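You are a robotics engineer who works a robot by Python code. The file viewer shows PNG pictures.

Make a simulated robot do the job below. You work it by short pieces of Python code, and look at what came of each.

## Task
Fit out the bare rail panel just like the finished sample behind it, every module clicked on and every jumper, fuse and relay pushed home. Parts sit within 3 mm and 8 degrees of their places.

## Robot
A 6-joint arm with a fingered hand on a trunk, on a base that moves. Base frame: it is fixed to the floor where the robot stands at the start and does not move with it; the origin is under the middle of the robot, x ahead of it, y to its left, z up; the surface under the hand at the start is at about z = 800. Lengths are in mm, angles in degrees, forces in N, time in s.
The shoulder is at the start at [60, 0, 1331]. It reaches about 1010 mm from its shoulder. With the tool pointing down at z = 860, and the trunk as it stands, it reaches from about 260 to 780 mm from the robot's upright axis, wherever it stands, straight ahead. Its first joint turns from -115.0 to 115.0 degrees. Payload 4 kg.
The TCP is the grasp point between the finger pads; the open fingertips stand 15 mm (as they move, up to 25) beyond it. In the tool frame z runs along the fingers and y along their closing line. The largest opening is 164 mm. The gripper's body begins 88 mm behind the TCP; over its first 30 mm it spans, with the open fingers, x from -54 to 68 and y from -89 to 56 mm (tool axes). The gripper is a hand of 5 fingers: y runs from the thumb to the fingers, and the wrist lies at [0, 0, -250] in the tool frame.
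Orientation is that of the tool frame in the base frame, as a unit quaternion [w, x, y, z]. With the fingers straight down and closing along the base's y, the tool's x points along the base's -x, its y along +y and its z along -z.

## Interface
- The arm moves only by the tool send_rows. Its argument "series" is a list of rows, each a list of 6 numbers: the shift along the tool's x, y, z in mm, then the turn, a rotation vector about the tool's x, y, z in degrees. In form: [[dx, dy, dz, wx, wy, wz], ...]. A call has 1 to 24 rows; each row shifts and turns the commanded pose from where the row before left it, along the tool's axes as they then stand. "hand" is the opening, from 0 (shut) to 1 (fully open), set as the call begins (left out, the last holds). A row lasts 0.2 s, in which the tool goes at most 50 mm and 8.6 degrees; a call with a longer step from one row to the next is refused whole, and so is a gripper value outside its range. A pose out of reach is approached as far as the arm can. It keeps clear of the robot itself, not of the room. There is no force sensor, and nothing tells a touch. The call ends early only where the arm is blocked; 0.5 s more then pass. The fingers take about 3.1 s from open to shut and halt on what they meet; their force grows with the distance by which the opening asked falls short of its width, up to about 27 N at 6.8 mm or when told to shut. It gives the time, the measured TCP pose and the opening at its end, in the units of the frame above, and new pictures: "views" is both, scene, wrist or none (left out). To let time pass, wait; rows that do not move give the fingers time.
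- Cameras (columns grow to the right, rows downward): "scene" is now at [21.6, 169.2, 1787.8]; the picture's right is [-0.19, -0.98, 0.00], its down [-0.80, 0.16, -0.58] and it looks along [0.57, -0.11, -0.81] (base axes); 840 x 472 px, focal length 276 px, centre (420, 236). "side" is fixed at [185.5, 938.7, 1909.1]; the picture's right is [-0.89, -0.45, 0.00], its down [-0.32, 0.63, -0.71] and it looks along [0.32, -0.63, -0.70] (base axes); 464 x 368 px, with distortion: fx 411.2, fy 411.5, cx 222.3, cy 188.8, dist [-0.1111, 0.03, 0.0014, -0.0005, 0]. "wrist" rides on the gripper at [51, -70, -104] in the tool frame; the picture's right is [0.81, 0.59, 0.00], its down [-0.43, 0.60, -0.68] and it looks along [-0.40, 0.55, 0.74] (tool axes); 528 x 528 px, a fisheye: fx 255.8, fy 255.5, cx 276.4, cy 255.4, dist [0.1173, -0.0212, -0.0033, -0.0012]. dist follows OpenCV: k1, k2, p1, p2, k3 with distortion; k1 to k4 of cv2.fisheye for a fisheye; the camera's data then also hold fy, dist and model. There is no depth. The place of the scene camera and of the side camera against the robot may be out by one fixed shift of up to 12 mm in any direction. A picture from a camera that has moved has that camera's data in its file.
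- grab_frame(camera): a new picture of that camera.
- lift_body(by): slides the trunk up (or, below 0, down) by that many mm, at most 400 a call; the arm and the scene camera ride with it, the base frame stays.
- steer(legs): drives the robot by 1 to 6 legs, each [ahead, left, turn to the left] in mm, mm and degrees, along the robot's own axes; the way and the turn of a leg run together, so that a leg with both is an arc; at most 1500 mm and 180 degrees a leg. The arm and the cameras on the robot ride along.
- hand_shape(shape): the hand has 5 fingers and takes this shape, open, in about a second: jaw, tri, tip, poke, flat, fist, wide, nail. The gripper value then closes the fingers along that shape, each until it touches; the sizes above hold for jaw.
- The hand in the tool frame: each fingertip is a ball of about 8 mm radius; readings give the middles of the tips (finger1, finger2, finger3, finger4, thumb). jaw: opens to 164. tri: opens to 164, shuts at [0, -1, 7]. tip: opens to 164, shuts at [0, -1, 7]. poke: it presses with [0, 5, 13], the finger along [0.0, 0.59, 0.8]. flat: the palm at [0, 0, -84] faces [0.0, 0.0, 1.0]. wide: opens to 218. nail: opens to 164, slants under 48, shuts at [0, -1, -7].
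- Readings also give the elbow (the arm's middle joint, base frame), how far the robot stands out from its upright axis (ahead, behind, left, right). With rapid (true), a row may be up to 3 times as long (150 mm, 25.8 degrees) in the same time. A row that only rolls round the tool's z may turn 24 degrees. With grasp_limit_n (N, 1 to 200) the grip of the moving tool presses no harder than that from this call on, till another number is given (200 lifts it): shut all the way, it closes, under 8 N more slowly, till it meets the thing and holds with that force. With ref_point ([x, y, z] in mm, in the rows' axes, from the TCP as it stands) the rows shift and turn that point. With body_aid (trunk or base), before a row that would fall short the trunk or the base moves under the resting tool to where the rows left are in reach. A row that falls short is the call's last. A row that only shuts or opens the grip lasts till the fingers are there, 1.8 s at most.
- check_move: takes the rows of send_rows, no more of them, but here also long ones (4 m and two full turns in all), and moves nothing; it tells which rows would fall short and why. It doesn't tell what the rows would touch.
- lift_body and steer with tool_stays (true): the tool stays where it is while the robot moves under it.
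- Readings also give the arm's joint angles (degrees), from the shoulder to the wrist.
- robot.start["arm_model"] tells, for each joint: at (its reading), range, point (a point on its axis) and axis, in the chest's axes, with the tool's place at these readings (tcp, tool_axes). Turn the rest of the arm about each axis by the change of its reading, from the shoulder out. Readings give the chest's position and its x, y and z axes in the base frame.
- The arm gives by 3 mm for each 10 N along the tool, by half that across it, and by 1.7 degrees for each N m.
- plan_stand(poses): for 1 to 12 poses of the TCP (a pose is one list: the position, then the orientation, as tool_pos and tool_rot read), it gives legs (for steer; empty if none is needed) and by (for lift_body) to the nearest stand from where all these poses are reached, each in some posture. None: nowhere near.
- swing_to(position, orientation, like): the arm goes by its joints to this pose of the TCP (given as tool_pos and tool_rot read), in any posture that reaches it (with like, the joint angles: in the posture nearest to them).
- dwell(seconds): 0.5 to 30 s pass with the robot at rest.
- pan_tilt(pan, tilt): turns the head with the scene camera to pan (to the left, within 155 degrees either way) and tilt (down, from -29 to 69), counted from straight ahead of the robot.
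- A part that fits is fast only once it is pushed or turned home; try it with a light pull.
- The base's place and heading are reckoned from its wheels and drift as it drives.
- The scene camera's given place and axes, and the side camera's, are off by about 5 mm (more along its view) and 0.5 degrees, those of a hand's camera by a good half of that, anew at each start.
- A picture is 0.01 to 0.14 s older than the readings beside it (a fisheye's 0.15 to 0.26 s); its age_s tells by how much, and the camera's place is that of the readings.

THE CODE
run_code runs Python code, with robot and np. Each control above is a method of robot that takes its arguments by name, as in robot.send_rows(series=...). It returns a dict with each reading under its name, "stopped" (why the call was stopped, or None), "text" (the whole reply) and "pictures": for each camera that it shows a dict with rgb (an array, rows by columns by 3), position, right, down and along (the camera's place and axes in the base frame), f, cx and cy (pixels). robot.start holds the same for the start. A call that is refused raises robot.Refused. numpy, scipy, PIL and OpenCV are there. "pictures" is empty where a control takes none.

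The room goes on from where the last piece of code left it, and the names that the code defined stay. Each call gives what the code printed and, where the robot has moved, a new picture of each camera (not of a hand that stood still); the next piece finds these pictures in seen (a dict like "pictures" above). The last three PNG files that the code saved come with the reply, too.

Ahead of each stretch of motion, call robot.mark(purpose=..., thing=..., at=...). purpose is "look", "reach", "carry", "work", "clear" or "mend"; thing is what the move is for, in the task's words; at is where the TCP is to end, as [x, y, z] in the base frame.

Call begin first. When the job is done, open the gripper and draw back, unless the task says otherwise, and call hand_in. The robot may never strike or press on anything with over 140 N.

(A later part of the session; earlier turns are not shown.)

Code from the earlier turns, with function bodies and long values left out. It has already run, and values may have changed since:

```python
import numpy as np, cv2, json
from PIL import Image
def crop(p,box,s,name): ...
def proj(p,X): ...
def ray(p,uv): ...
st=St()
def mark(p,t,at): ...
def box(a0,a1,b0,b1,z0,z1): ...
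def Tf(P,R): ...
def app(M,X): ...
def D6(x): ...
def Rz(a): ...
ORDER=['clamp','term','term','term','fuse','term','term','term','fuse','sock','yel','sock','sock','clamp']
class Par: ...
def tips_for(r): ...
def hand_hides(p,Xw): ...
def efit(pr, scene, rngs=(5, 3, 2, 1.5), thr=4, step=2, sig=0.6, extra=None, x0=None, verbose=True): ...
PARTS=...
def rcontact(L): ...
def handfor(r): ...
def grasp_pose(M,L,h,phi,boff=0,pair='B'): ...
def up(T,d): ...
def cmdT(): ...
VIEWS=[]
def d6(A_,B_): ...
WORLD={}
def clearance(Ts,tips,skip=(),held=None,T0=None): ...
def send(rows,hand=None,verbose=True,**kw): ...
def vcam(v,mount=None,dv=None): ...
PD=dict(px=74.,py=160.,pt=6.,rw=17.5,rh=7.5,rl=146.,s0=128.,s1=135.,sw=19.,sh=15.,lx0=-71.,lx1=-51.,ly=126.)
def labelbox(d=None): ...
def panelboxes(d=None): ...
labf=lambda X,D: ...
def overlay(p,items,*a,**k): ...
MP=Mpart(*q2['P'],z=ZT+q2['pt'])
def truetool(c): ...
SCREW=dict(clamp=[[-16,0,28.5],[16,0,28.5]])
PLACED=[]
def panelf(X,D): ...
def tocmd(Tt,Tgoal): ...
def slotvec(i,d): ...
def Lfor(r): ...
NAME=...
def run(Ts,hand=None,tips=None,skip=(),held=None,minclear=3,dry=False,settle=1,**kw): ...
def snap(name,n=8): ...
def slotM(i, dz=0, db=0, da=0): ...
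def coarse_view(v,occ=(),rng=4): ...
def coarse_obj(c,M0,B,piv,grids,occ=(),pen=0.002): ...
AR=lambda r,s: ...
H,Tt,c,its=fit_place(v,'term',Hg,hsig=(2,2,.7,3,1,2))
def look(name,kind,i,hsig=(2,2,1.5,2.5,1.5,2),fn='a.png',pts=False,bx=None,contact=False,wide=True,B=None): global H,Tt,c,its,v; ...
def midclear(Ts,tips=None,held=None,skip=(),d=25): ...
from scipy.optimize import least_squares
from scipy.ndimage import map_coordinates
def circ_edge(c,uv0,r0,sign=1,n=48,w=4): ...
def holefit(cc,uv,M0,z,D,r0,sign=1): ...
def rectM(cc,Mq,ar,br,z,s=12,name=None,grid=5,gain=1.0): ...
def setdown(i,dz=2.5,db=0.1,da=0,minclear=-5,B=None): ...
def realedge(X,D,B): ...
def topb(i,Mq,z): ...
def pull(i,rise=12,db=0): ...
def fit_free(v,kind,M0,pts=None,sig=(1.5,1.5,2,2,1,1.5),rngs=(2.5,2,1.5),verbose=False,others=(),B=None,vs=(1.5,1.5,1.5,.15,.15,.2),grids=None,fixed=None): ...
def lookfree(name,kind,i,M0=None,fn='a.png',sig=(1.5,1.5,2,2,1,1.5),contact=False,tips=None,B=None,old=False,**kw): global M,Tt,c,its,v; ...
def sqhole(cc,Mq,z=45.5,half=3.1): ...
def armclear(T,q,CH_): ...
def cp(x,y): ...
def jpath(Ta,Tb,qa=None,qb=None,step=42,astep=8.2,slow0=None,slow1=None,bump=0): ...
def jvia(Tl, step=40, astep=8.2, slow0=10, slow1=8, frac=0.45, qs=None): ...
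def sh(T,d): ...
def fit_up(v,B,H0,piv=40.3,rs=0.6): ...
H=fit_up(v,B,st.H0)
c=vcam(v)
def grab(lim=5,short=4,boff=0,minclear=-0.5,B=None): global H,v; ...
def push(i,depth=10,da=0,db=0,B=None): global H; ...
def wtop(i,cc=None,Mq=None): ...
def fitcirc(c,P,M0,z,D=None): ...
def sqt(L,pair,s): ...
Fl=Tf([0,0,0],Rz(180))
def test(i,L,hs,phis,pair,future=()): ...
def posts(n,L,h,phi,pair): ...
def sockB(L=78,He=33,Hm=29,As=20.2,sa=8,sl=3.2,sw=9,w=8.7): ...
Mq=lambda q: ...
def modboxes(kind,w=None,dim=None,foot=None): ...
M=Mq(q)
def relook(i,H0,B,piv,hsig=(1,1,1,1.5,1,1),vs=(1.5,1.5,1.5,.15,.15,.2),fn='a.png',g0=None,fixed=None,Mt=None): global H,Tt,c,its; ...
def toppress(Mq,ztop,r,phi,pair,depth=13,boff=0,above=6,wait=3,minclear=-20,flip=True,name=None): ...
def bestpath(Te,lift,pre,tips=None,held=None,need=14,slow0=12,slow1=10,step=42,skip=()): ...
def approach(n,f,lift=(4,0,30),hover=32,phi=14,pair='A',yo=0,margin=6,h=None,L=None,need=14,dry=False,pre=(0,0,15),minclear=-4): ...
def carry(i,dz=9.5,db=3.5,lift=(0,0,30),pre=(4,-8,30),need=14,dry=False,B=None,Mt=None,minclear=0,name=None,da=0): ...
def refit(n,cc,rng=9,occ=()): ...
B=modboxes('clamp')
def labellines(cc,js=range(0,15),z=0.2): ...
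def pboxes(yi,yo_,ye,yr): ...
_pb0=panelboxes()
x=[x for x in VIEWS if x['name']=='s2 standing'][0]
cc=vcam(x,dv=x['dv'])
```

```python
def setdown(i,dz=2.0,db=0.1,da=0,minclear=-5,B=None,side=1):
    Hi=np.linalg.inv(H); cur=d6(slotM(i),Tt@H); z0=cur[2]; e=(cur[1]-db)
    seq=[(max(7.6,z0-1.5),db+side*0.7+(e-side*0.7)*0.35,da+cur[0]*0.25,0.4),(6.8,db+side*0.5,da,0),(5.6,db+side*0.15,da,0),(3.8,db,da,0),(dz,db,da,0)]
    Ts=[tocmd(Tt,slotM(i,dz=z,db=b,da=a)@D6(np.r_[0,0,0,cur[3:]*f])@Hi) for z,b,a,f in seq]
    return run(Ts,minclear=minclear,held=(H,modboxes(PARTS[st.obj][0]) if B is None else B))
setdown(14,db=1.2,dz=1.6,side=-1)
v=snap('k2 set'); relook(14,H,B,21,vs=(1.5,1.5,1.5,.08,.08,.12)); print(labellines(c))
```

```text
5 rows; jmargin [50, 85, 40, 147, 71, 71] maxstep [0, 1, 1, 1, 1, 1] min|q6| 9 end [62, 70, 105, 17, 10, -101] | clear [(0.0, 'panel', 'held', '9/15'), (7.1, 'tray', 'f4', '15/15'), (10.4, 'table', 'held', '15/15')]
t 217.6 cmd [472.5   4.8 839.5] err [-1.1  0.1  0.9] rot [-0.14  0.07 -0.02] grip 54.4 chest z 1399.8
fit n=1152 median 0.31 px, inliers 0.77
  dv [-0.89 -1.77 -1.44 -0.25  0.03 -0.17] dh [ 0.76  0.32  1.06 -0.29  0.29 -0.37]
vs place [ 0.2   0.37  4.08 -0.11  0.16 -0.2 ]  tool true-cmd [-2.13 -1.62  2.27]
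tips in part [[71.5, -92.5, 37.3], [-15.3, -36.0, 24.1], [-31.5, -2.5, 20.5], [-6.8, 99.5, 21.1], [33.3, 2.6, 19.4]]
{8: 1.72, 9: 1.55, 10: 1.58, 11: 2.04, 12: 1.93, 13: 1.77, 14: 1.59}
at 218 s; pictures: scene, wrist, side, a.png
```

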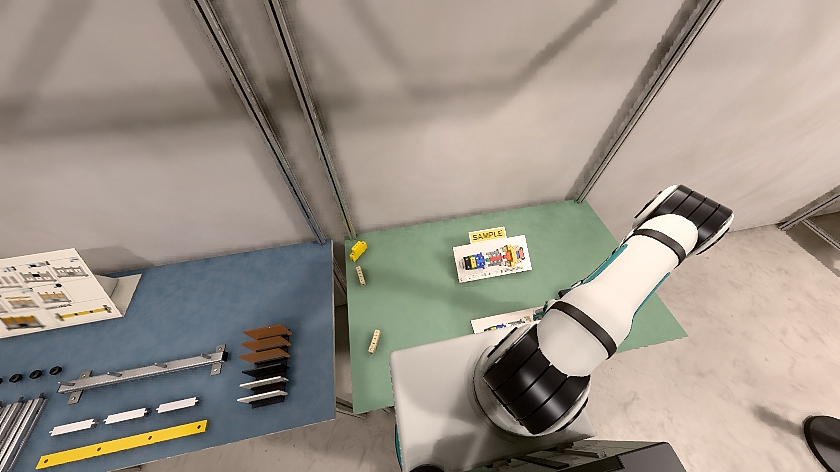

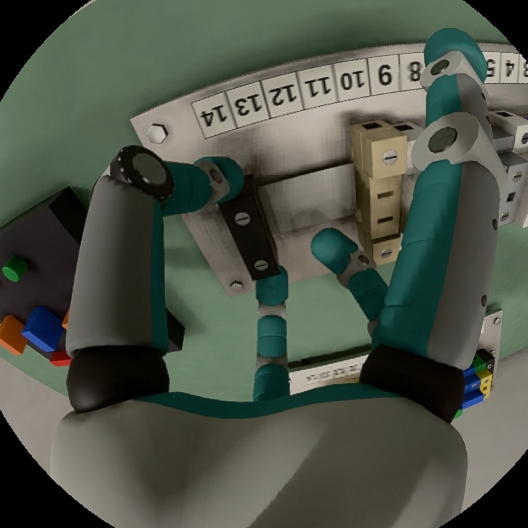

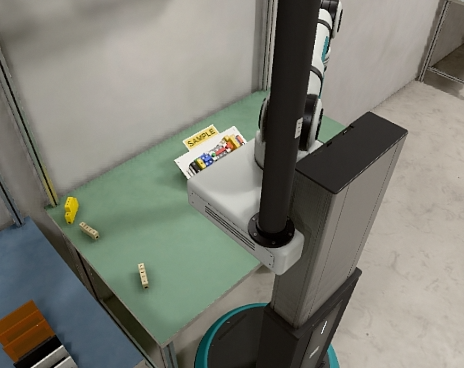

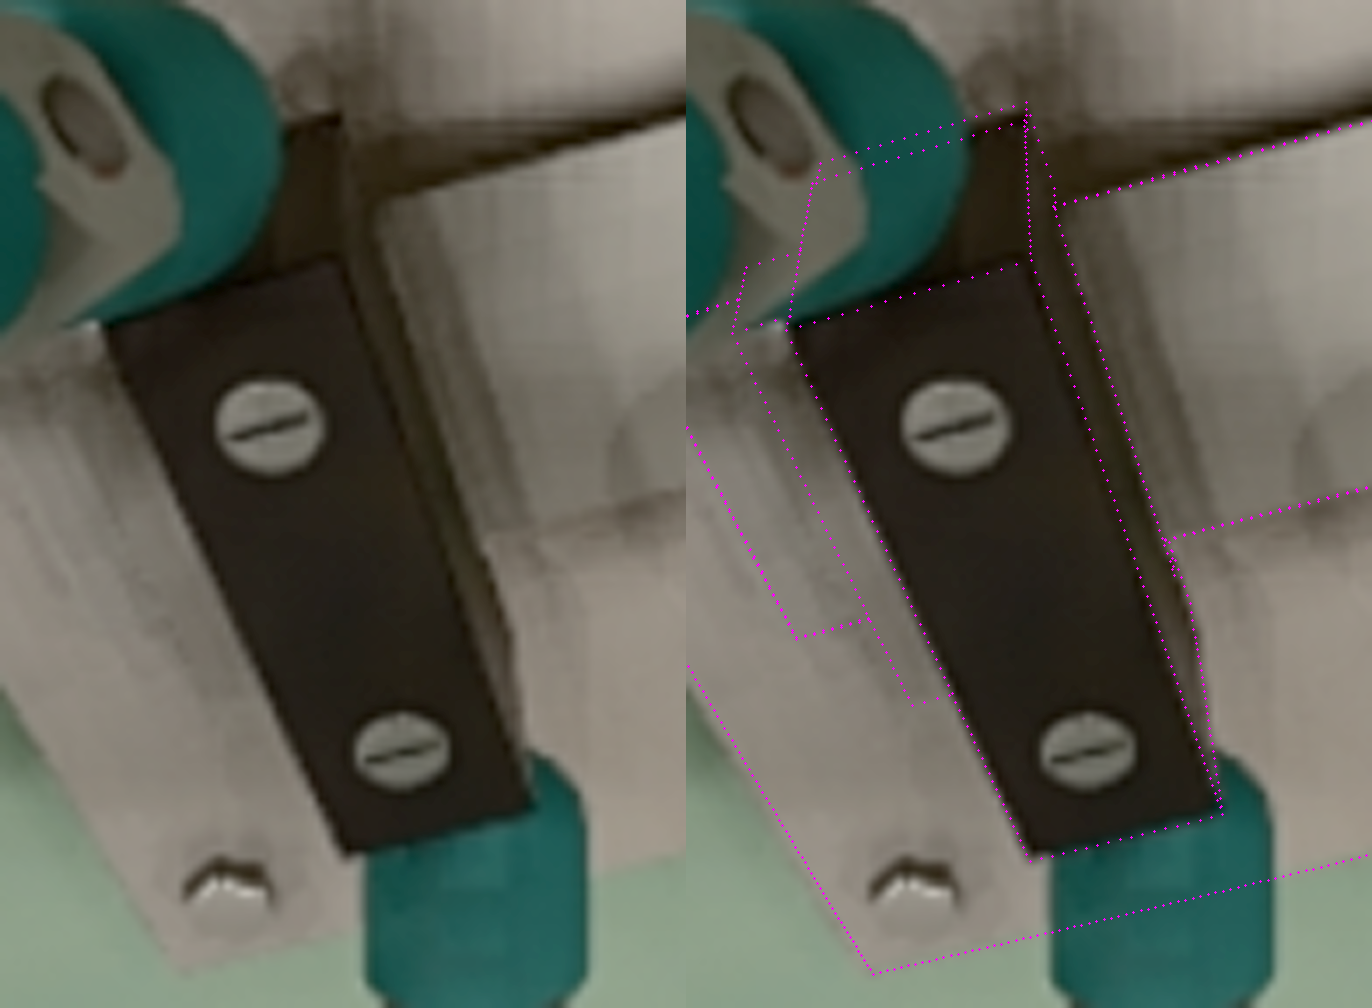

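```python
mark('work','black end clamp',st.P+[0,0,10])
run([sh(cmdT(),slotvec(14,[0,1.2,-0.5]))],minclear=-5,settle=0)
send([[0]*6],hand=handfor(rcontact(53.5)+2.5),verbose=False)
T0=cmdT(); r=run([up(T0,9),up(T0,22)],tips=tips_for(39),minclear=-1)
lookfree('k2 standing','clamp',14,slotM(14,dz=2.7,db=1.2),sig=(1,1.5,2,2,1,1),vs=(1.5,1.5,1.5,.08,.08,.12)); print(labellines(c))
```

```text
1 rows; jmargin [50, 85, 42, 147, 71, 71] maxstep [0, 1, 1, 0, 0, 0] min|q6| 10 end [62, 70, 105, 17, 10, -101] | clear [(6.7, 'panel', 'th', '3/3'), (9.6, 'tray', 'f4', '3/3'), (12.4, 's2', 'f2', '1/3')]
t 218.1 cmd [472.5   3.6 839. ] err [-0.4  0.6  0. ] rot [-0.08  0.17  0.07] grip 53.8 chest z 1399.8
2 rows; jmargin [50, 84, 39, 148, 70, 72] maxstep [0, 2, 2, 1, 1, 1] min|q6| 10 end [62, 66, 108, 15, 11, -99] | clear [(8.9, 's2', 'f2', '1/6'), (9.8, 'tray', 'f4', '1/6'), (10.5, 'panel', 'th', '1/6')]
t 220.6 cmd [472.5   3.6 861. ] err [-0.1 -0.7  0.7] rot [-0.08  0.17 -0.09] grip 64.4 chest z 1399.8
fit n=959 median 0.27 px, inliers 0.87
module vs slot [ 1.29  0.93  5.19 -3.45  0.48 -0.02] true-cmd [-3.02 -2.2   0.35] dv [-0.76 -2.99  0.09 -0.23 -0.05 -0.1 ]
tips in slot [[79.1, -96.2, 69.3], [-18.7, -41.7, 48.2], [-35.7, 1.6, 44.4], [-5.6, 110.9, 50.6], [37.9, 6.3, 43.3]]
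{6: 0.04, 7: 1.44, 8: 1.98, 9: 1.89, 10: 1.68, 11: 2.21, 12: 2.12, 13: 2.09, 14: 1.93}
at 221 s; pictures: scene, wrist, side, a.png
```

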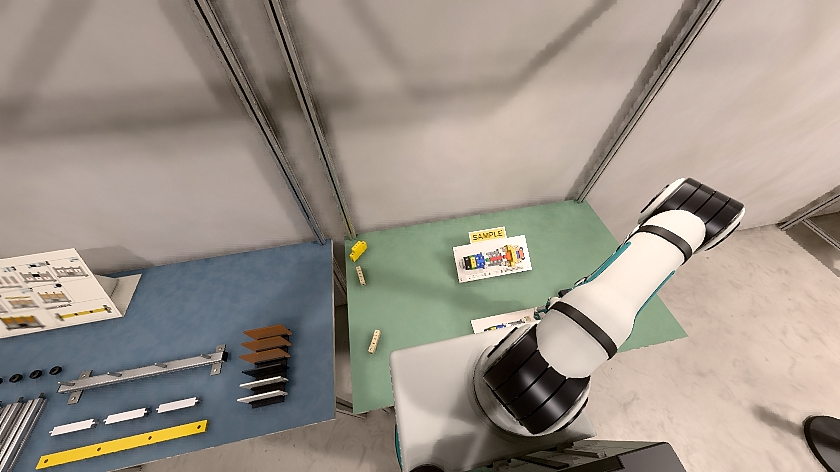

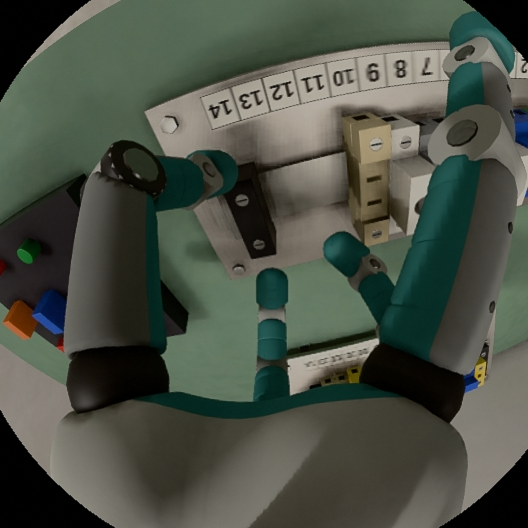

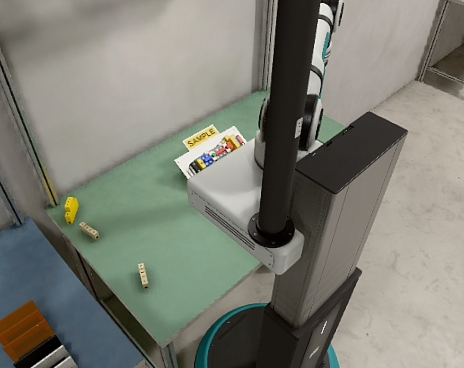

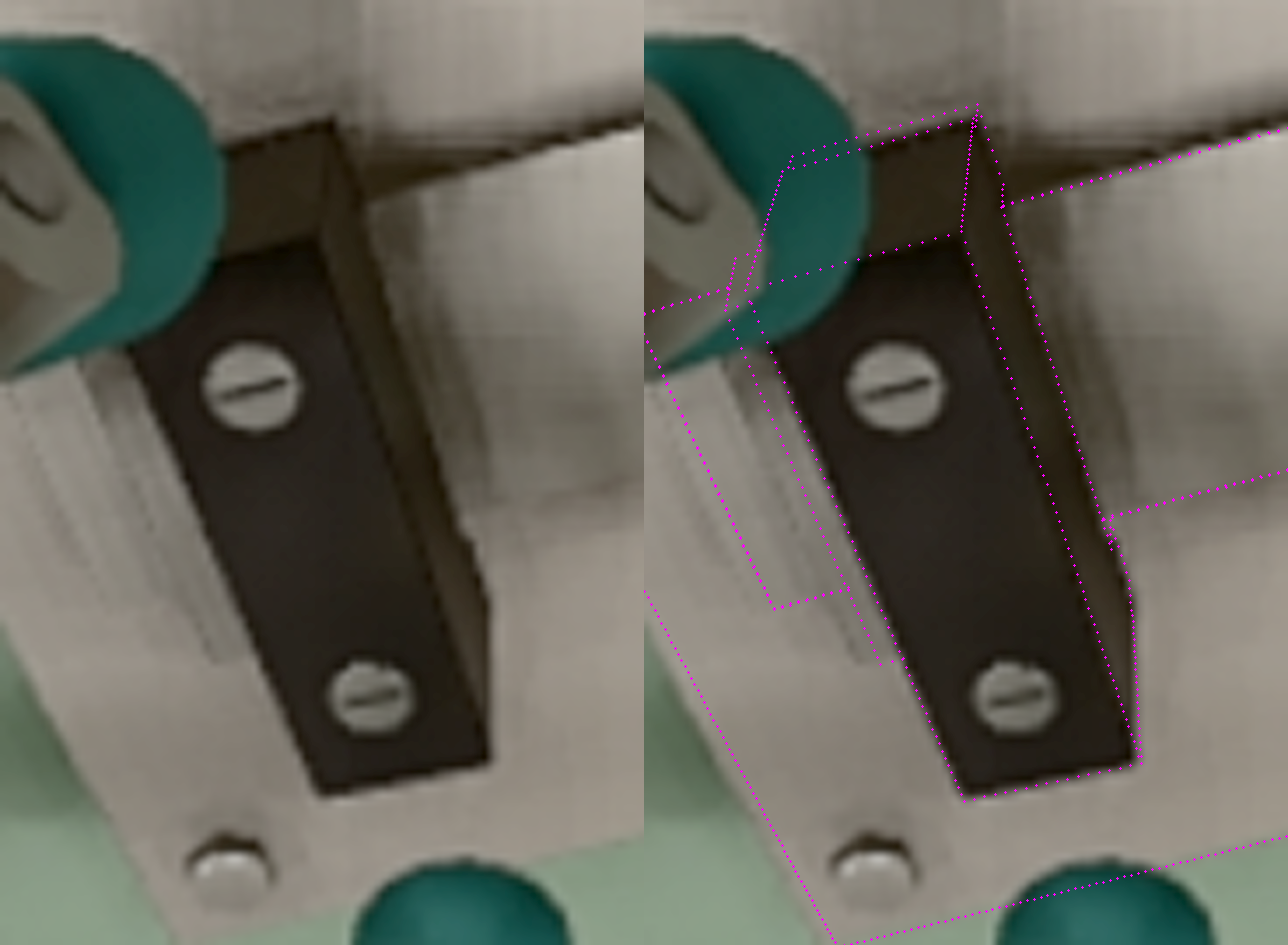

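```python
def screws2(x,Mq,z=28.2,sep=15):
    cc=vcam(x,dv=x.get('dv')); out=[]
    for a_ in(sep,-sep):
        uv=proj(cc,app(Mq,[a_,0,z])[None])[0]; g=cc['rgb'].astype(float).mean(2)
        yy,xx=np.mgrid[int(uv[1])-12:int(uv[1])+13,int(uv[0])-12:int(uv[0])+13]; gg=g[yy,xx]; dk=np.percentile(gg,25); from scipy import ndimage as ni
        m=ni.binary_fill_holes(ni.binary_closing(gg>dk+0.45*(gg[7:18,7:18].max()-dk),iterations=1)); lab,_=ni.label(m); m=lab==lab[12,12]; uv=np.array([xx[m].mean(),yy[m].mean()]); r0=np.sqrt(m.sum()/np.pi)
        for w in(2.5,2):
            P=circ_edge(cc,uv,r0,-1,w=w); uv=np.median(P[:24]+P[24:],0)/2
        out.append(uv)
    return cc,out
def solve2(cc,uv,Mref,z=None,D=None):
    Mi=np.linalg.inv(Mref); o=app(Mi,cc['position']); d=[Mi[:3,:3]@ray(cc,u) for u in uv]; f=lambda z:[o+e*(z-o[2])/e[2] for e in d]
    if D: z=least_squares(lambda z:np.linalg.norm(np.subtract(*f(z[0])))-D,[30.]).x[0]
    P=f(z); return np.round((P[0]+P[1])/2,2),round(float(np.linalg.norm(P[0]-P[1])),2),round(float(np.degrees(np.arctan2(*(P[0]-P[1])[1::-1]))),2)
V={x['name']:x for x in VIEWS}
for nm in('k2 hover','k2 gripped'):
    cc,uv=screws2(V[nm],st.M); print(nm,solve2(cc,uv,st.M,z=28.2))
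for nm,Mq in(('k2 over',slotM(14,dz=10.9,db=-1.7,da=2.3)),('k2 set',slotM(14,dz=4,db=.4)),('k2 standing',M)):
    cc,uv=screws2(V[nm],Mq); print(nm,solve2(cc,uv,slotM(14),D=30.0),solve2(cc,uv,slotM(14),z=28.2+2.7))
print(SCREW, [x['name'] for x in VIEWS[:22]])
```

```text
k2 hover (array([-0.07, -0.19, 28.2 ]), 31.85, 0.13)
code86:9: RuntimeWarning: invalid value encountered in scalar divide
  d=np.convolve(np.gradient(pr)*sign,np.ones(9)/9,'same'); j=d[5:-5].argmax()+5; lo=max(j-10,0); hi=min(j+11,len(d)); ww=np.clip(d[lo:hi]-d[j]*0.4,0,None); P.append(np.array(uv0)+e*(rs[lo:hi]@ww/ww.sum()))
k2 gripped (array([nan, nan, nan]), nan, nan)
k2 over (array([ 8.31, -3.13, 45.9 ]), 30.0, -0.22) (array([-3.27,  0.13, 30.9 ]), 34.62, -0.22)
k2 set (array([ 6.72, -1.15, 39.61]), 30.0, -0.12) (array([-3.00e-02,  7.40e-01,  3.09e+01]), 32.73, -0.12)
k2 standing (array([ 7.06,  1.22, 41.32]), 30.0, -0.36) (array([ 0.2,  3.2, 30.9]), 32.75, -0.36)
{'clamp': [[-16, 0, 28.3], [16, 0, 28.3]], 'term': [[-13.1, 0, 46.0], [13.1, 0, 46.0]]} ['wr2', 'k1 hover', 'k1 hover2', 'k1 hover3', 'k1 at grasp', 'k1 gripped', 'k1 over slot', 'k1 low', 'k1 seat', 'k1 press', 'k1 released', 'k1 before press', 'k1 before press', 'k1 pressed', 'k1 after press', 'k1 regrip', 'k1 pulled', 'pe hover', 'pe gripped', 'pe over slot', 'pe set', 'pe set2']
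at 221 s; pictures: none, as the robot has not moved
```

```python
for nm,Mq,i in(('k2 over',slotM(14,dz=10.9,db=-1.7,da=2.3),14),('k2 set',slotM(14,dz=4,db=.4),14),('k2 standing',M,14),('k1 before press',slotM(1,dz=2.7),1),('k1 after press',slotM(1),1),('k1 regrip',slotM(1),1)):
    try:
        cc,uv=screws2(V[nm],Mq,sep=16); print(nm,solve2(cc,uv,slotM(i),D=31.85))
    except Exception as e: print(nm,'fail')
```

```text
k2 over (array([ 3.7 , -1.84, 39.92]), 31.85, -0.24)
k2 set (array([ 2.13,  0.13, 33.69]), 31.85, -0.14)
k2 standing (array([ 2.48,  2.55, 34.35]), 31.85, -0.32)
k1 before press fail
k1 after press (array([ 0.46, -0.07, 27.39]), 31.85, 0.14)
k1 regrip (array([-0.43,  0.13, 28.05]), 31.85, 0.44)
at 221 s; pictures: none, as the robot has not moved
```

```python
names=['g3 set','w1 over','w1 set','s2 over','s2 set','s2 standing','k2 over','k2 set','k2 standing','high over panel']
def occ_for(x):
    nm=x['name']; order=[p[0] for p in PLACED]; tag=nm.split()[0]
    pl=PLACED if tag=='k2' else PLACED[:order.index('g3')] if tag=='high' else PLACED[:order.index(tag)]
    slot={'g3':8,'w1':9,'s2':10,'k2':14}.get(tag); oc=[]
    if slot: kind=ORDER[slot-1]; Bx=[b+np.array([[-3,-6,-1],[3,6,12]]) for b in modboxes(kind)[:1]]+[box(-26,26,-13,15,0,{'term':57,'fuse':64,'sock':44,'clamp':40}[kind])]; oc=[(slotM(slot),Bx)]
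    return [(p[2],p[3]) for p in pl],oc
def pb(p): 
    B=pboxes(p[0],p[1],p[2],p[3]); return B
def lb(y): b=labelbox()[0].copy(); b[0,1]=-y; return [b]
pr=Par(); pr.add('p',np.array([128.8,136,161.4,146.5,127.7]),2); pr.add('ws',np.zeros(2),0.5); VV=[V[n] for n in names]; x0=[np.array([128.8,136,161.4,146.5,127.7]),np.zeros(2)]
for j,x in enumerate(VV):
    pr.add('v%d'%j,np.zeros(6),(1.5,1.5,1.5,.07,.07,.1)); x0.append(x['dv'] if 'dv' in x else coarse_view(x))
def scene(q):
    o=[]
    for j,x in enumerate(VV):
        pl,oc=OC[j]; pl=[(Mq@Tf([0,q['ws'][0] if k==8 else q['ws'][1] if k==9 else 0,0],np.eye(3)),Bq) for k,(Mq,Bq) in enumerate(pl)]
        o.append((vcam(x,dv=q['v%d'%j]),[(MP,pb(q['p']),panelf),(MP,lb(q['p'][4]),labf)]+pl,oc))
    return o
OC=[occ_for(x) for x in VV]
import time as _t; t0=_t.time(); q=efit(pr,scene,(2,1.5),thr=2.5,step=5,x0=np.concatenate(x0)); print(_t.time()-t0)
print(np.round(q['p'],2),np.round(q['ws'],2))
for j,x in enumerate(VV):
    cc=vcam(x,dv=q['v%d'%j]); print(x['name'],np.round(q['v%d'%j],2),np.round(truetool(cc)[:3,3]-x['Tc'][:3,3],2),labellines(cc))
```

```text
fit n=5356 median 0.26 px, inliers 0.88
37.50376081466675
[128.92 136.19 161.53 147.11 127.28] [-0.25 -0.24]
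g3 set [-1.61 -1.71 -0.67 -0.05 -0.04 -0.06] [-2.49 -1.74  1.82] {3: 0.65, 4: 0.56, 5: 0.83, 6: 0.85, 7: 1.87}
w1 over [-2.88 -2.51 -1.05 -0.02 -0.04 -0.13] [-3.33 -2.37  1.25] {4: 0.74, 5: 0.64, 6: 0.6, 7: 1.74, 8: 2.07, 9: 2.06}
w1 set [-1.3  -1.98 -1.5  -0.06 -0.07 -0.22] [-2.71 -1.34  2.9 ] {4: 0.71, 5: 0.62, 6: 0.97, 7: 1.67, 8: 2.18}
s2 over [-2.05 -2.02 -0.53 -0.07 -0.01 -0.12] [-2.65 -1.4   0.61] {6: 0.83, 7: 1.46, 8: 1.64, 9: 1.59}
s2 set [-2.01 -1.87 -1.67 -0.11 -0.04 -0.16] [-2.23 -0.82  1.76] {5: 0.9, 6: 1.07, 7: 1.62, 8: 1.73}
s2 standing [-2.29 -1.23  1.49 -0.12 -0.05 -0.08] [-2.29 -0.9  -1.45] {5: 0.63, 6: 0.55, 7: 1.9, 8: 2.18}
k2 over [-1.85 -2.67 -0.73 -0.09 -0.02  0.01] [-2.67 -2.58  1.13] {8: 1.67, 9: 1.38, 10: 1.6, 11: 2.07, 12: 2.06, 13: 2.02, 14: 1.91}
k2 set [-0.7  -2.05 -2.06 -0.07 -0.07  0.  ] [-2.45 -1.6   2.89] {8: 1.34, 9: 1.23, 10: 1.35, 11: 1.86, 12: 1.84, 13: 1.76, 14: 1.69}
k2 standing [-0.58 -2.89 -0.07 -0.11 -0.05 -0.05] [-2.99 -2.01  0.53] {6: -0.3, 7: 1.17, 8: 1.69, 9: 1.63, 10: 1.46, 11: 1.99, 12: 1.95, 13: 1.94, 14: 1.81}
high over panel [-1.21 -0.84 -1.97 -0.01 -0.04  0.01] [-1.56 -0.61  2.11] {0: -1.02, 1: 0.57, 2: 0.43, 3: 0.41, 4: 0.36, 5: 0.24, 6: 0.23, 7: 1.31, 8: 1.37}
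at 221 s; pictures: none, as the robot has not moved
```

```python
PB_=pboxes(128.9,136.2,161.5,147.0); LB_=lb(127.6)
def fixeditems(): return [(MP,PB_,panelf),(MP,LB_,labf)]+[(p[2],p[3]) for p in PLACED]
WORLD['panel']=(MP,PB_)
for p in PLACED:
    if p[0] in('w1','s2'): p[2]=p[2]@Tf([0,-0.2,0],np.eye(3)); WORLD[p[0]]=(p[2],p[3])
lookfree('','clamp',14,slotM(14,dz=4,db=1.2),sig=(1.5,1.5,3,4,2,1),vs=(1.5,1.5,1.5,.08,.08,.12),old=True); print('top',np.round(topb(14,M,27.4)-[0,0,27.4],2))
crop(c,(190,140,300,280),7,'b.png'); im=np.array(Image.open('b.png')); Image.fromarray((255*(im/255.)**0.5).astype(np.uint8)).save('b.png')
```

```text
fit n=977 median 0.24 px, inliers 0.90
module vs slot [ 1.64  0.76  5.64 -3.42  0.3  -0.04] true-cmd [-3.08 -2.06  0.48] dv [-0.6  -3.   -0.03 -0.24 -0.09 -0.09]
tips in slot [[79.2, -96.4, 69.3], [-18.6, -41.8, 48.3], [-35.6, 1.4, 44.6], [-5.6, 110.8, 50.8], [38.0, 6.2, 43.4]]
top [1.79 2.4  5.59]
at 221 s; pictures: a.png, b.png
```

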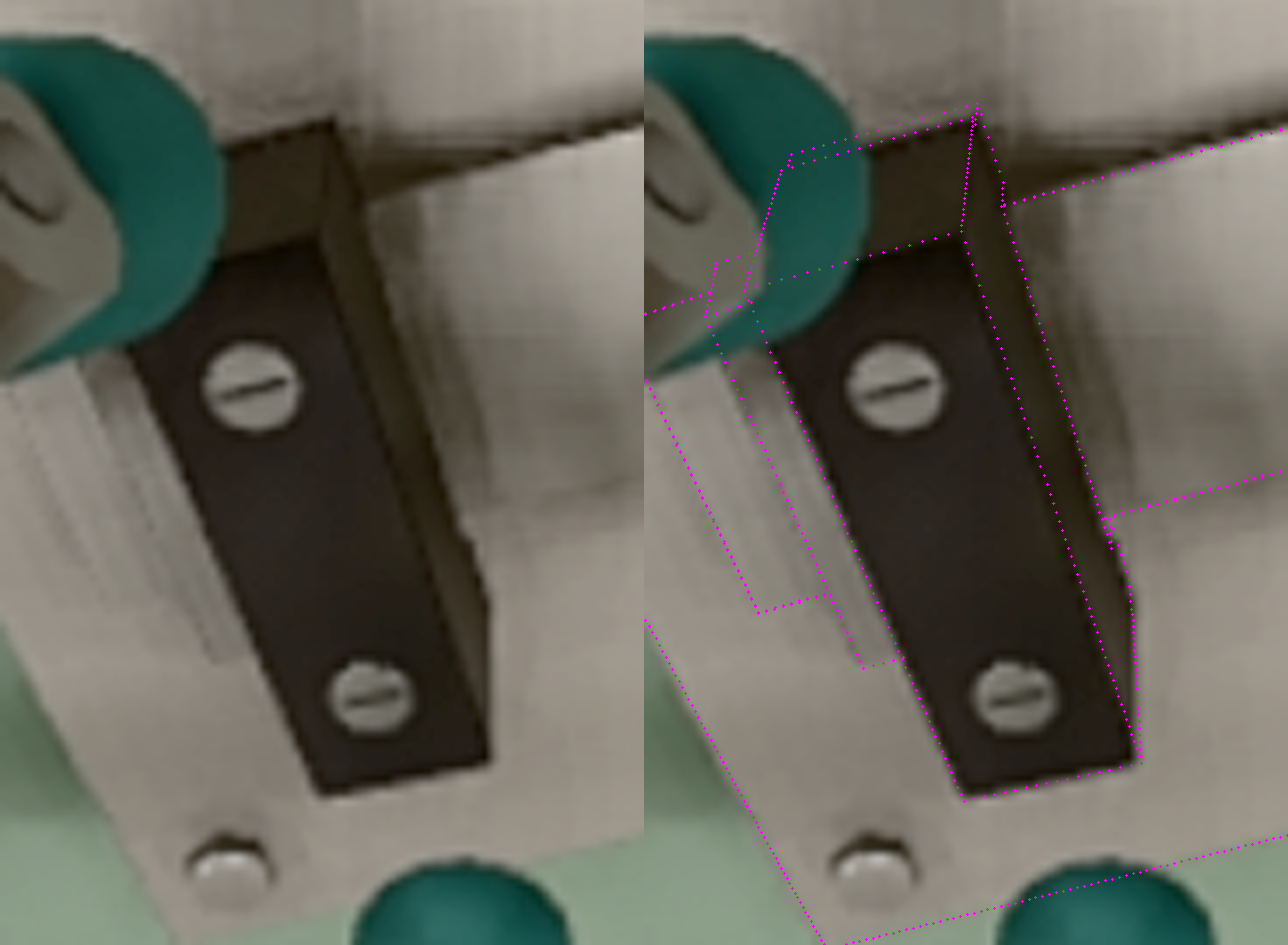

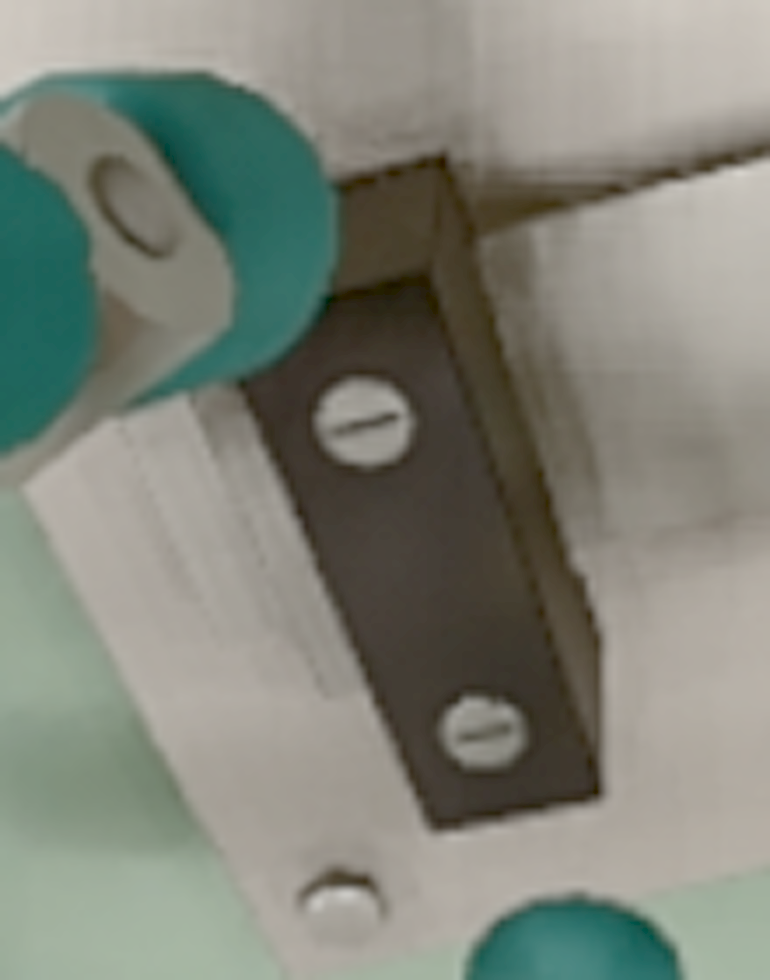

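```python
def toppress(Mq,ztop,r,phi,pair,depth=13,boff=0,above=6,wait=3,minclear=-20,name=None,yo=0,lim=10):
    Tp=grasp_pose(Mq@Fl@Tf([0,0,0],Rz(yo)),Lfor(r),ztop+7,-phi,-boff,pair); Tc=tocmd(Tt,Tp); T0=cmdT(); d=d6(T0,up(Tc,above)); print('to press',np.round(d,1))
    Ts=[T0@D6(d*(j+1)/wait) for j in range(wait)]+[up(Tc,z) for z in (1.5,*np.linspace(0,-depth,int(np.ceil(depth/3.3))+1)[1:])]
    mark('work',name or NAME[st.obj[0]],up(Tp,-2)[:3,3])
    print('hover clear',clearance([up(Tp,above)],tips_for(r))[:2],'touch',clearance([up(Tp,-3)],tips_for(r))[:2])
    r_=run(Ts,hand=handfor(r),tips=tips_for(r),minclear=minclear,grasp_limit_n=lim); print(r_['fingertips']); return r_
toppress(slotM(14,dz=3.2,db=1.3),27.4,21,5,'B',depth=11.5,above=7,yo=2)
lookfree('k2 press','clamp',14,slotM(14,dz=1,db=1.2),sig=(1.5,1.5,3,2,1,1),vs=(1.5,1.5,1.5,.1,.1,.12),contact=True); print('top',np.round(topb(14,M,27.4)-[0,0,27.4],2))
```

```text
to press [-3.6  1.1 -0.7  0.8  0.   2.1]
hover clear [(21.2, 'tray', 'f4', '1/1'), (22.8, 'panel', 'th', '1/1')] touch [(13.6, 'panel', 'th', '1/1'), (19.0, 'tray', 'f4', '1/1')]
8 rows; jmargin [50, 84, 39, 150, 70, 75] maxstep [0, 1, 1, 2, 0, 2] min|q6| 10 end [62, 69, 105, 12, 11, -93] | clear [(7.8, 'panel', 'th', '24/24'), (10.1, 'tray', 'f4', '24/24'), (23.0, 's2', 'f2', '24/24')]
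t 222.9 cmd [4.748e+02 6.000e-01 8.429e+02] err [ 1.1 -0.7  5.1] rot [-0.49 -0.25  0.44] grip 26.1 chest z 1400.0
[[103.6, -33.2, -2.5], [10.8, 14.5, 4.7], [-7.4, 10.0, 1.9], [-102.2, -33.3, -0.6], [-0.1, -10.3, 0.7]]
fit n=721 median 0.20 px, inliers 0.89
module vs slot [0.16 0.61 0.28 0.09 0.76 0.09] true-cmd [-1.8  -2.86  5.42] dv [-0.88 -3.21  0.1  -0.2  -0.05  0.  ]
tips in slot [[66.1, -88.9, 47.4], [-10.9, -19.3, 34.6], [-13.0, -0.5, 35.9], [-5.4, 103.3, 30.0], [8.6, -0.2, 37.1]]
top [0.52 0.57 0.28]
at 223 s; pictures: scene, wrist, side, a.png
```

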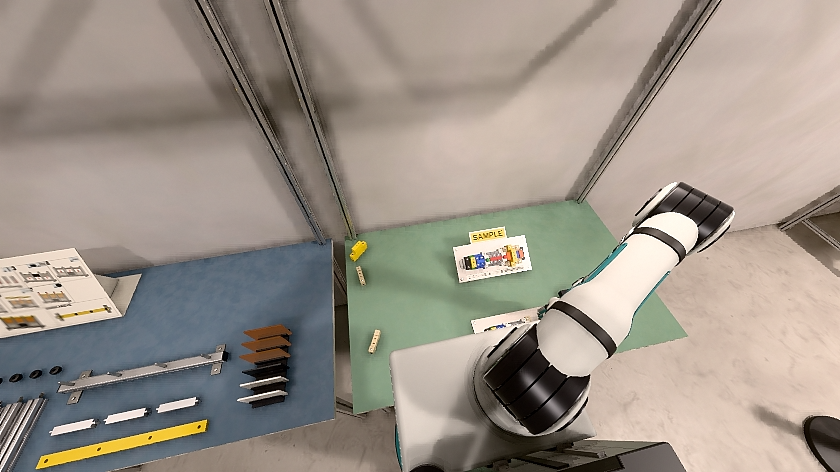

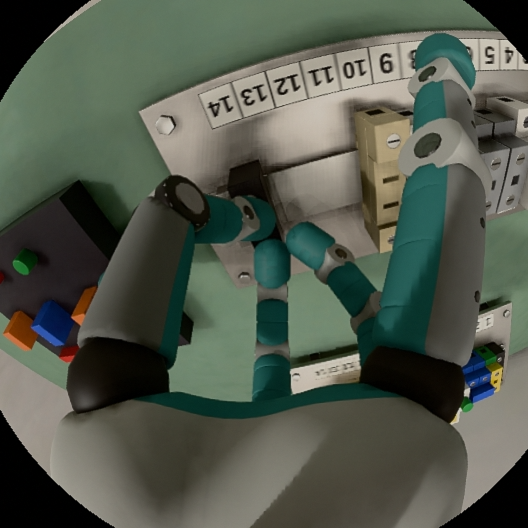

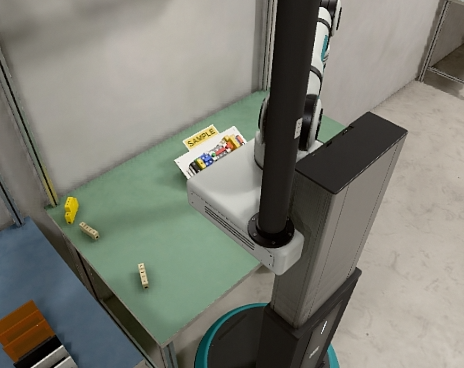

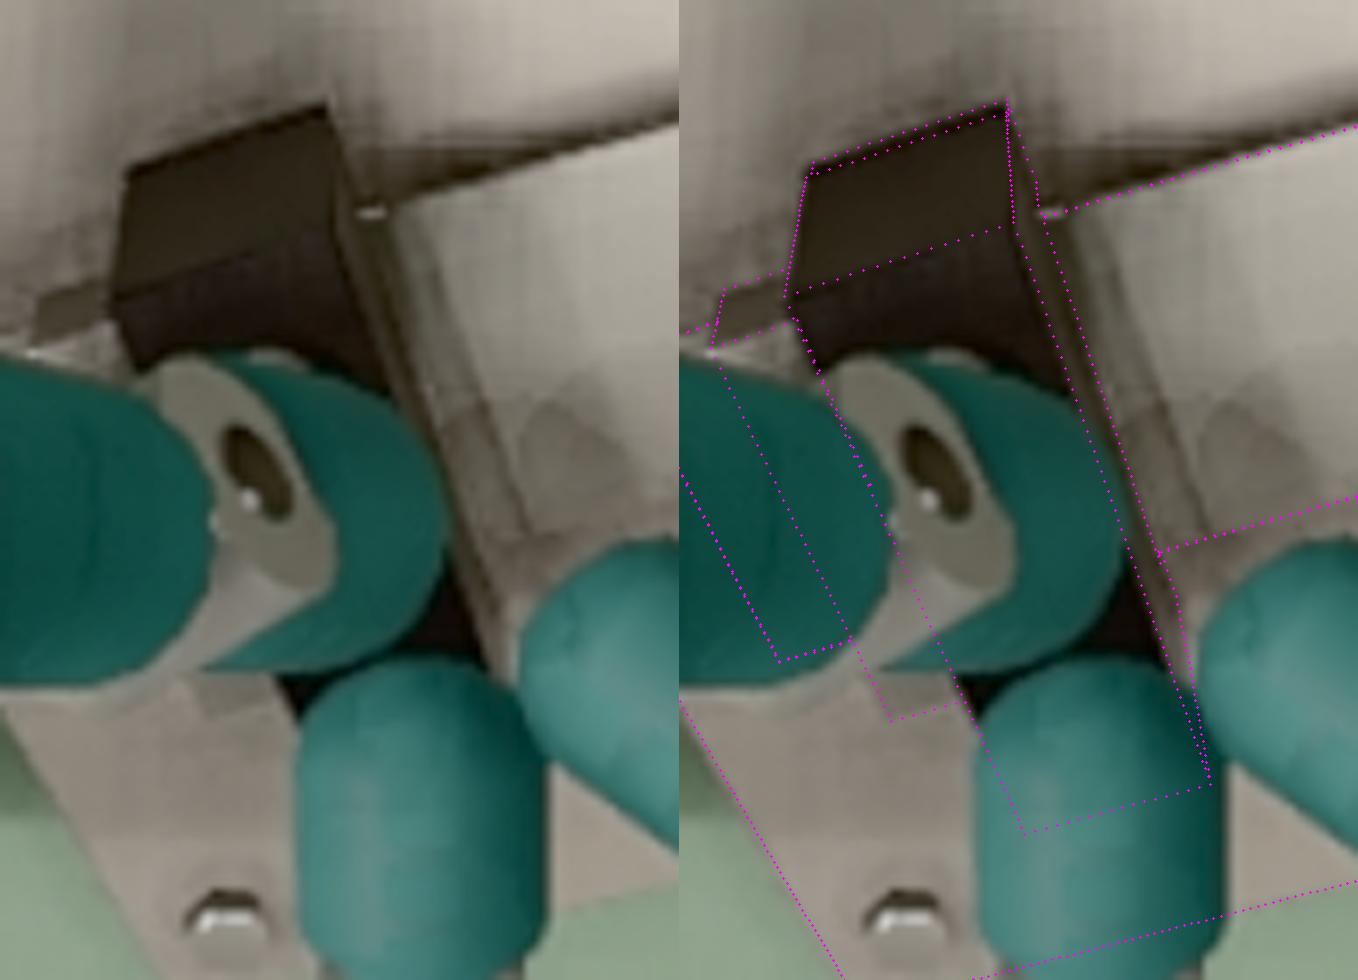

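```python
T0=cmdT(); r=run([up(T0,-3.2)],minclear=-20); print(r['fingertips'])
Mk=slotM(14,db=0.7); Tg=grasp_pose(Mk@Fl@Tf([0,0,0],Rz(2)),53.5,20.5,-5,0,'B'); Tc=tocmd(Tt,Tg); Tc[2,3]+=4.0   # the arm is deflected upward now
Tc[:2,3]+=[-0.6,-0.8]
ro=rcontact(53.5)+3.5; print(np.round(Tc[:3,3],1),np.round(st.P,1))
T1=cmdT(); Ttop=up(Tc,22); d=d6(T1,Ttop)
r=run([up(T1,8),T1@D6(d*[.3,.3,.8,.3,.3,.3])],minclear=-20,settle=0)
r=run([T1@D6(d*[.7,.7,1,.7,.7,.7]),Ttop,Ttop],hand=handfor(ro),tips=tips_for(ro),minclear=0); print(r['fingertips'])
lookfree('k2 after press','clamp',14,slotM(14,db=.7),sig=(1.5,1.5,3,2,1,1),vs=(1.5,1.5,1.5,.1,.1,.12)); print('top',np.round(topb(14,M,27.4)-[0,0,27.4],2))
```

```text
1 rows; jmargin [50, 85, 42, 152, 71, 79] maxstep [0, 2, 2, 1, 0, 1] min|q6| 10 end [62, 70, 105, 12, 10, -93] | clear [(8.2, 'tray', 'f4', '3/3'), (11.3, 'panel', 'f3', '3/3'), (19.8, 's2', 'f1', '3/3')]
t 223.7 cmd [4.748e+02 6.000e-01 8.397e+02] err [ 0.9 -0.8  7.9] rot [-0.54 -0.35  0.43] grip 27.1 chest z 1400.3
[[105.8, -34.1, -4.9], [12.0, 16.7, 6.4], [-7.2, 10.6, 1.3], [-109.6, -36.0, -8.5], [-0.1, -10.3, 0.7]]
[472.8   6.1 833.7] [4.748e+02 6.000e-01 8.397e+02]
2 rows; jmargin [50, 86, 41, 153, 70, 79] maxstep [0, 1, 1, 1, 1, 1] min|q6| 10 end [62, 68, 106, 11, 11, -92] | clear [(8.1, 'tray', 'f4', '1/6'), (13.3, 'panel', 'f3', '1/6'), (23.0, 's2', 'f2', '1/6')]
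t 224.6 cmd [474.3   1.5 852.2] err [-0.5  0.7  0.2] rot [-0.15  0.11 -0.09] grip 26.3 chest z 1400.1
3 rows; jmargin [51, 85, 40, 153, 70, 80] maxstep [0, 0, 0, 0, 0, 0] min|q6| 11 end [61, 67, 107, 11, 11, -92] | clear [(12.0, 's2', 'f2', '6/9'), (18.5, 'panel', 'th', '1/9'), (20.3, 'tray', 'f4', '1/9')]
t 225.5 cmd [472.8   6.1 855.7] err [-0.8 -0.2  0.3] rot [-0.14 -0.11  0.14] grip 63.8 chest z 1400.2
[[113.2, -37.4, -11.3], [23.6, 32.7, 5.1], [-24.0, 32.0, 6.5], [-113.1, -36.9, -10.2], [-0.1, -39.9, 6.5]]
fit n=995 median 0.25 px, inliers 0.89
module vs slot [ 1.48  0.56  0.66  0.42 -0.58 -0.04] true-cmd [-3.69 -2.32  0.15] dv [-1.15 -3.64 -0.14 -0.31 -0.03 -0.13]
tips in slot [[76.4, -102.1, 65.8], [-19.8, -43.4, 43.5], [-35.3, 1.3, 37.8], [-0.8, 109.5, 44.6], [40.4, 3.2, 37.9]]
top [1.21 0.36 0.66]
at 226 s; pictures: scene, wrist, side, a.png
```

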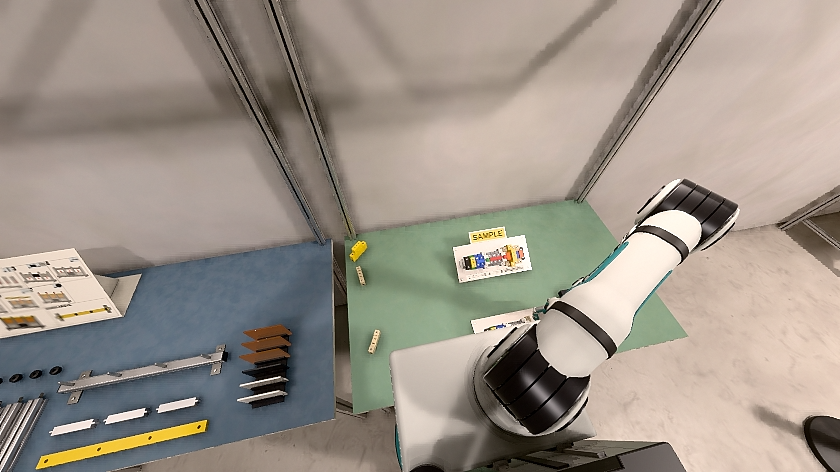

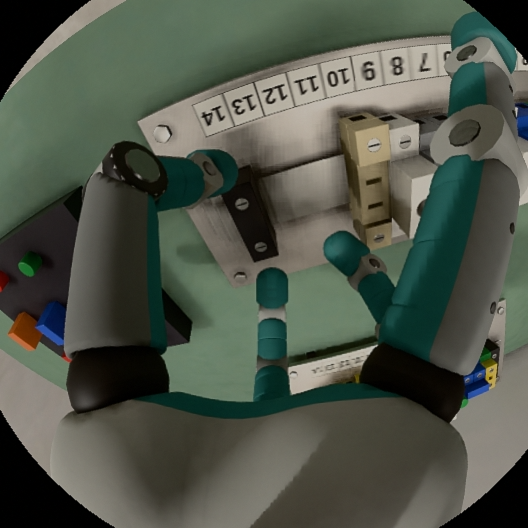

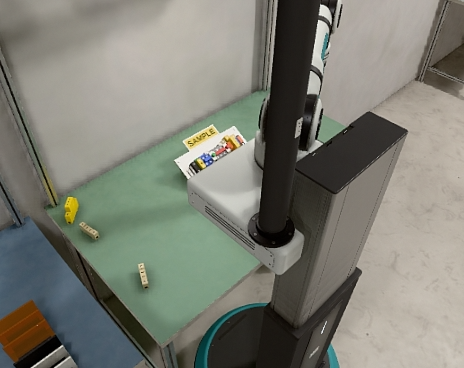

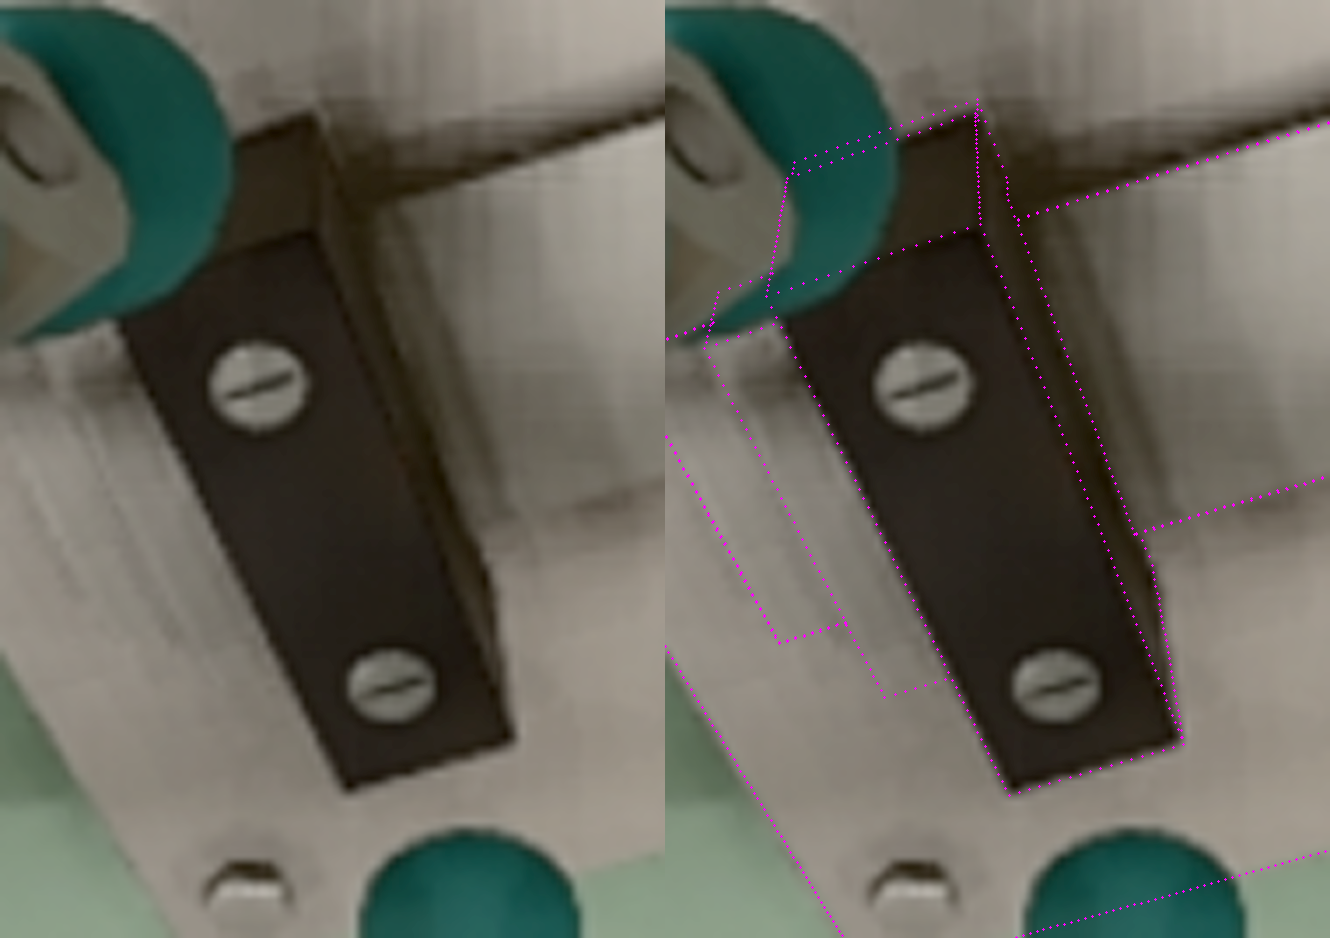

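```python
Tg=grasp_pose(slotM(14,db=0.6,da=0.5)@Fl@Tf([0,0,0],Rz(2)),53.5,19.5,-5,0,'B'); Tc=tocmd(Tt,Tg); print(np.round(d6(cmdT(),Tc),1))
mark('work','black end clamp',Tg[:3,3]); hg=st.P[2]-Tc[2,3]
run([up(Tc,hg*0.6),up(Tc,hg*0.2),Tc],tips=tips_for(39),minclear=2,settle=0)
r=send([[0]*6]*3,hand=handfor(rcontact(53.5)-4),grasp_limit_n=5); print(r['fingertips'])
T0=cmdT(); r=run([up(T0,3.5),up(T0,7.5)],minclear=-2)
lookfree('k2 pulled','clamp',14,slotM(14,db=.6),sig=(1.5,1.5,3,2,1,1),vs=(1.5,1.5,1.5,.1,.1,.12),contact=True); print('top',np.round(topb(14,M,27.4)-[0,0,27.4],2))
```

```text
[-2.1  1.5 18.5  0.1 -0.4 -0.2]
3 rows; jmargin [51, 85, 41, 153, 71, 80] maxstep [1, 2, 2, 1, 0, 1] min|q6| 10 end [61, 70, 105, 11, 10, -92] | clear [(5.4, 's2', 'f2', '9/9'), (7.4, 'tray', 'f4', '9/9'), (10.7, 'panel', 'th', '9/9')]
t 226.4 cmd [474.7   6.4 837.1] err [-0.3  0.5  0.2] rot [ 0.22 -0.06  0.13] grip 64.4 chest z 1400.2
t 227.9 cmd [474.7   6.4 837.1] err [-0.6  1.4 -0.2] rot [ 0.22 -0.05 -0.03] grip 53.5 chest z 1400.2
[[98.2, -31.6, -0.3], [18.4, 25.0, 5.3], [-20.1, 28.2, 6.7], [-97.4, -31.7, -0.4], [-0.3, -35.5, 6.8]]
2 rows; jmargin [51, 86, 41, 153, 71, 80] maxstep [0, 1, 0, 1, 0, 1] min|q6| 10 end [61, 69, 106, 11, 10, -92] | clear [(9.5, 'panel', 'th', '1/6'), (10.9, 's2', 'f2', '1/6'), (17.6, 'w1', 'f1', '1/6')]
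t 228.7 cmd [474.7   6.4 844.6] err [-0.9  1.6 -0.9] rot [ 0.27 -0.21 -0.04] grip 52.8 chest z 1400.2
fit n=1020 median 0.25 px, inliers 0.87
module vs slot [ 1.27  0.51  0.5   0.61 -0.81 -0.07] true-cmd [-3.29 -1.18 -3.23] dv [-1.4  -3.02  1.99 -0.08 -0.08 -0.05]
tips in slot [[60.6, -89.5, 35.3], [-16.7, -37.4, 28.1], [-32.6, -2.5, 22.9], [-1.7, 86.1, 19.6], [34.0, 0.4, 23.3]]
top [0.89 0.22 0.5 ]
at 229 s; pictures: scene, wrist, side, a.png
```

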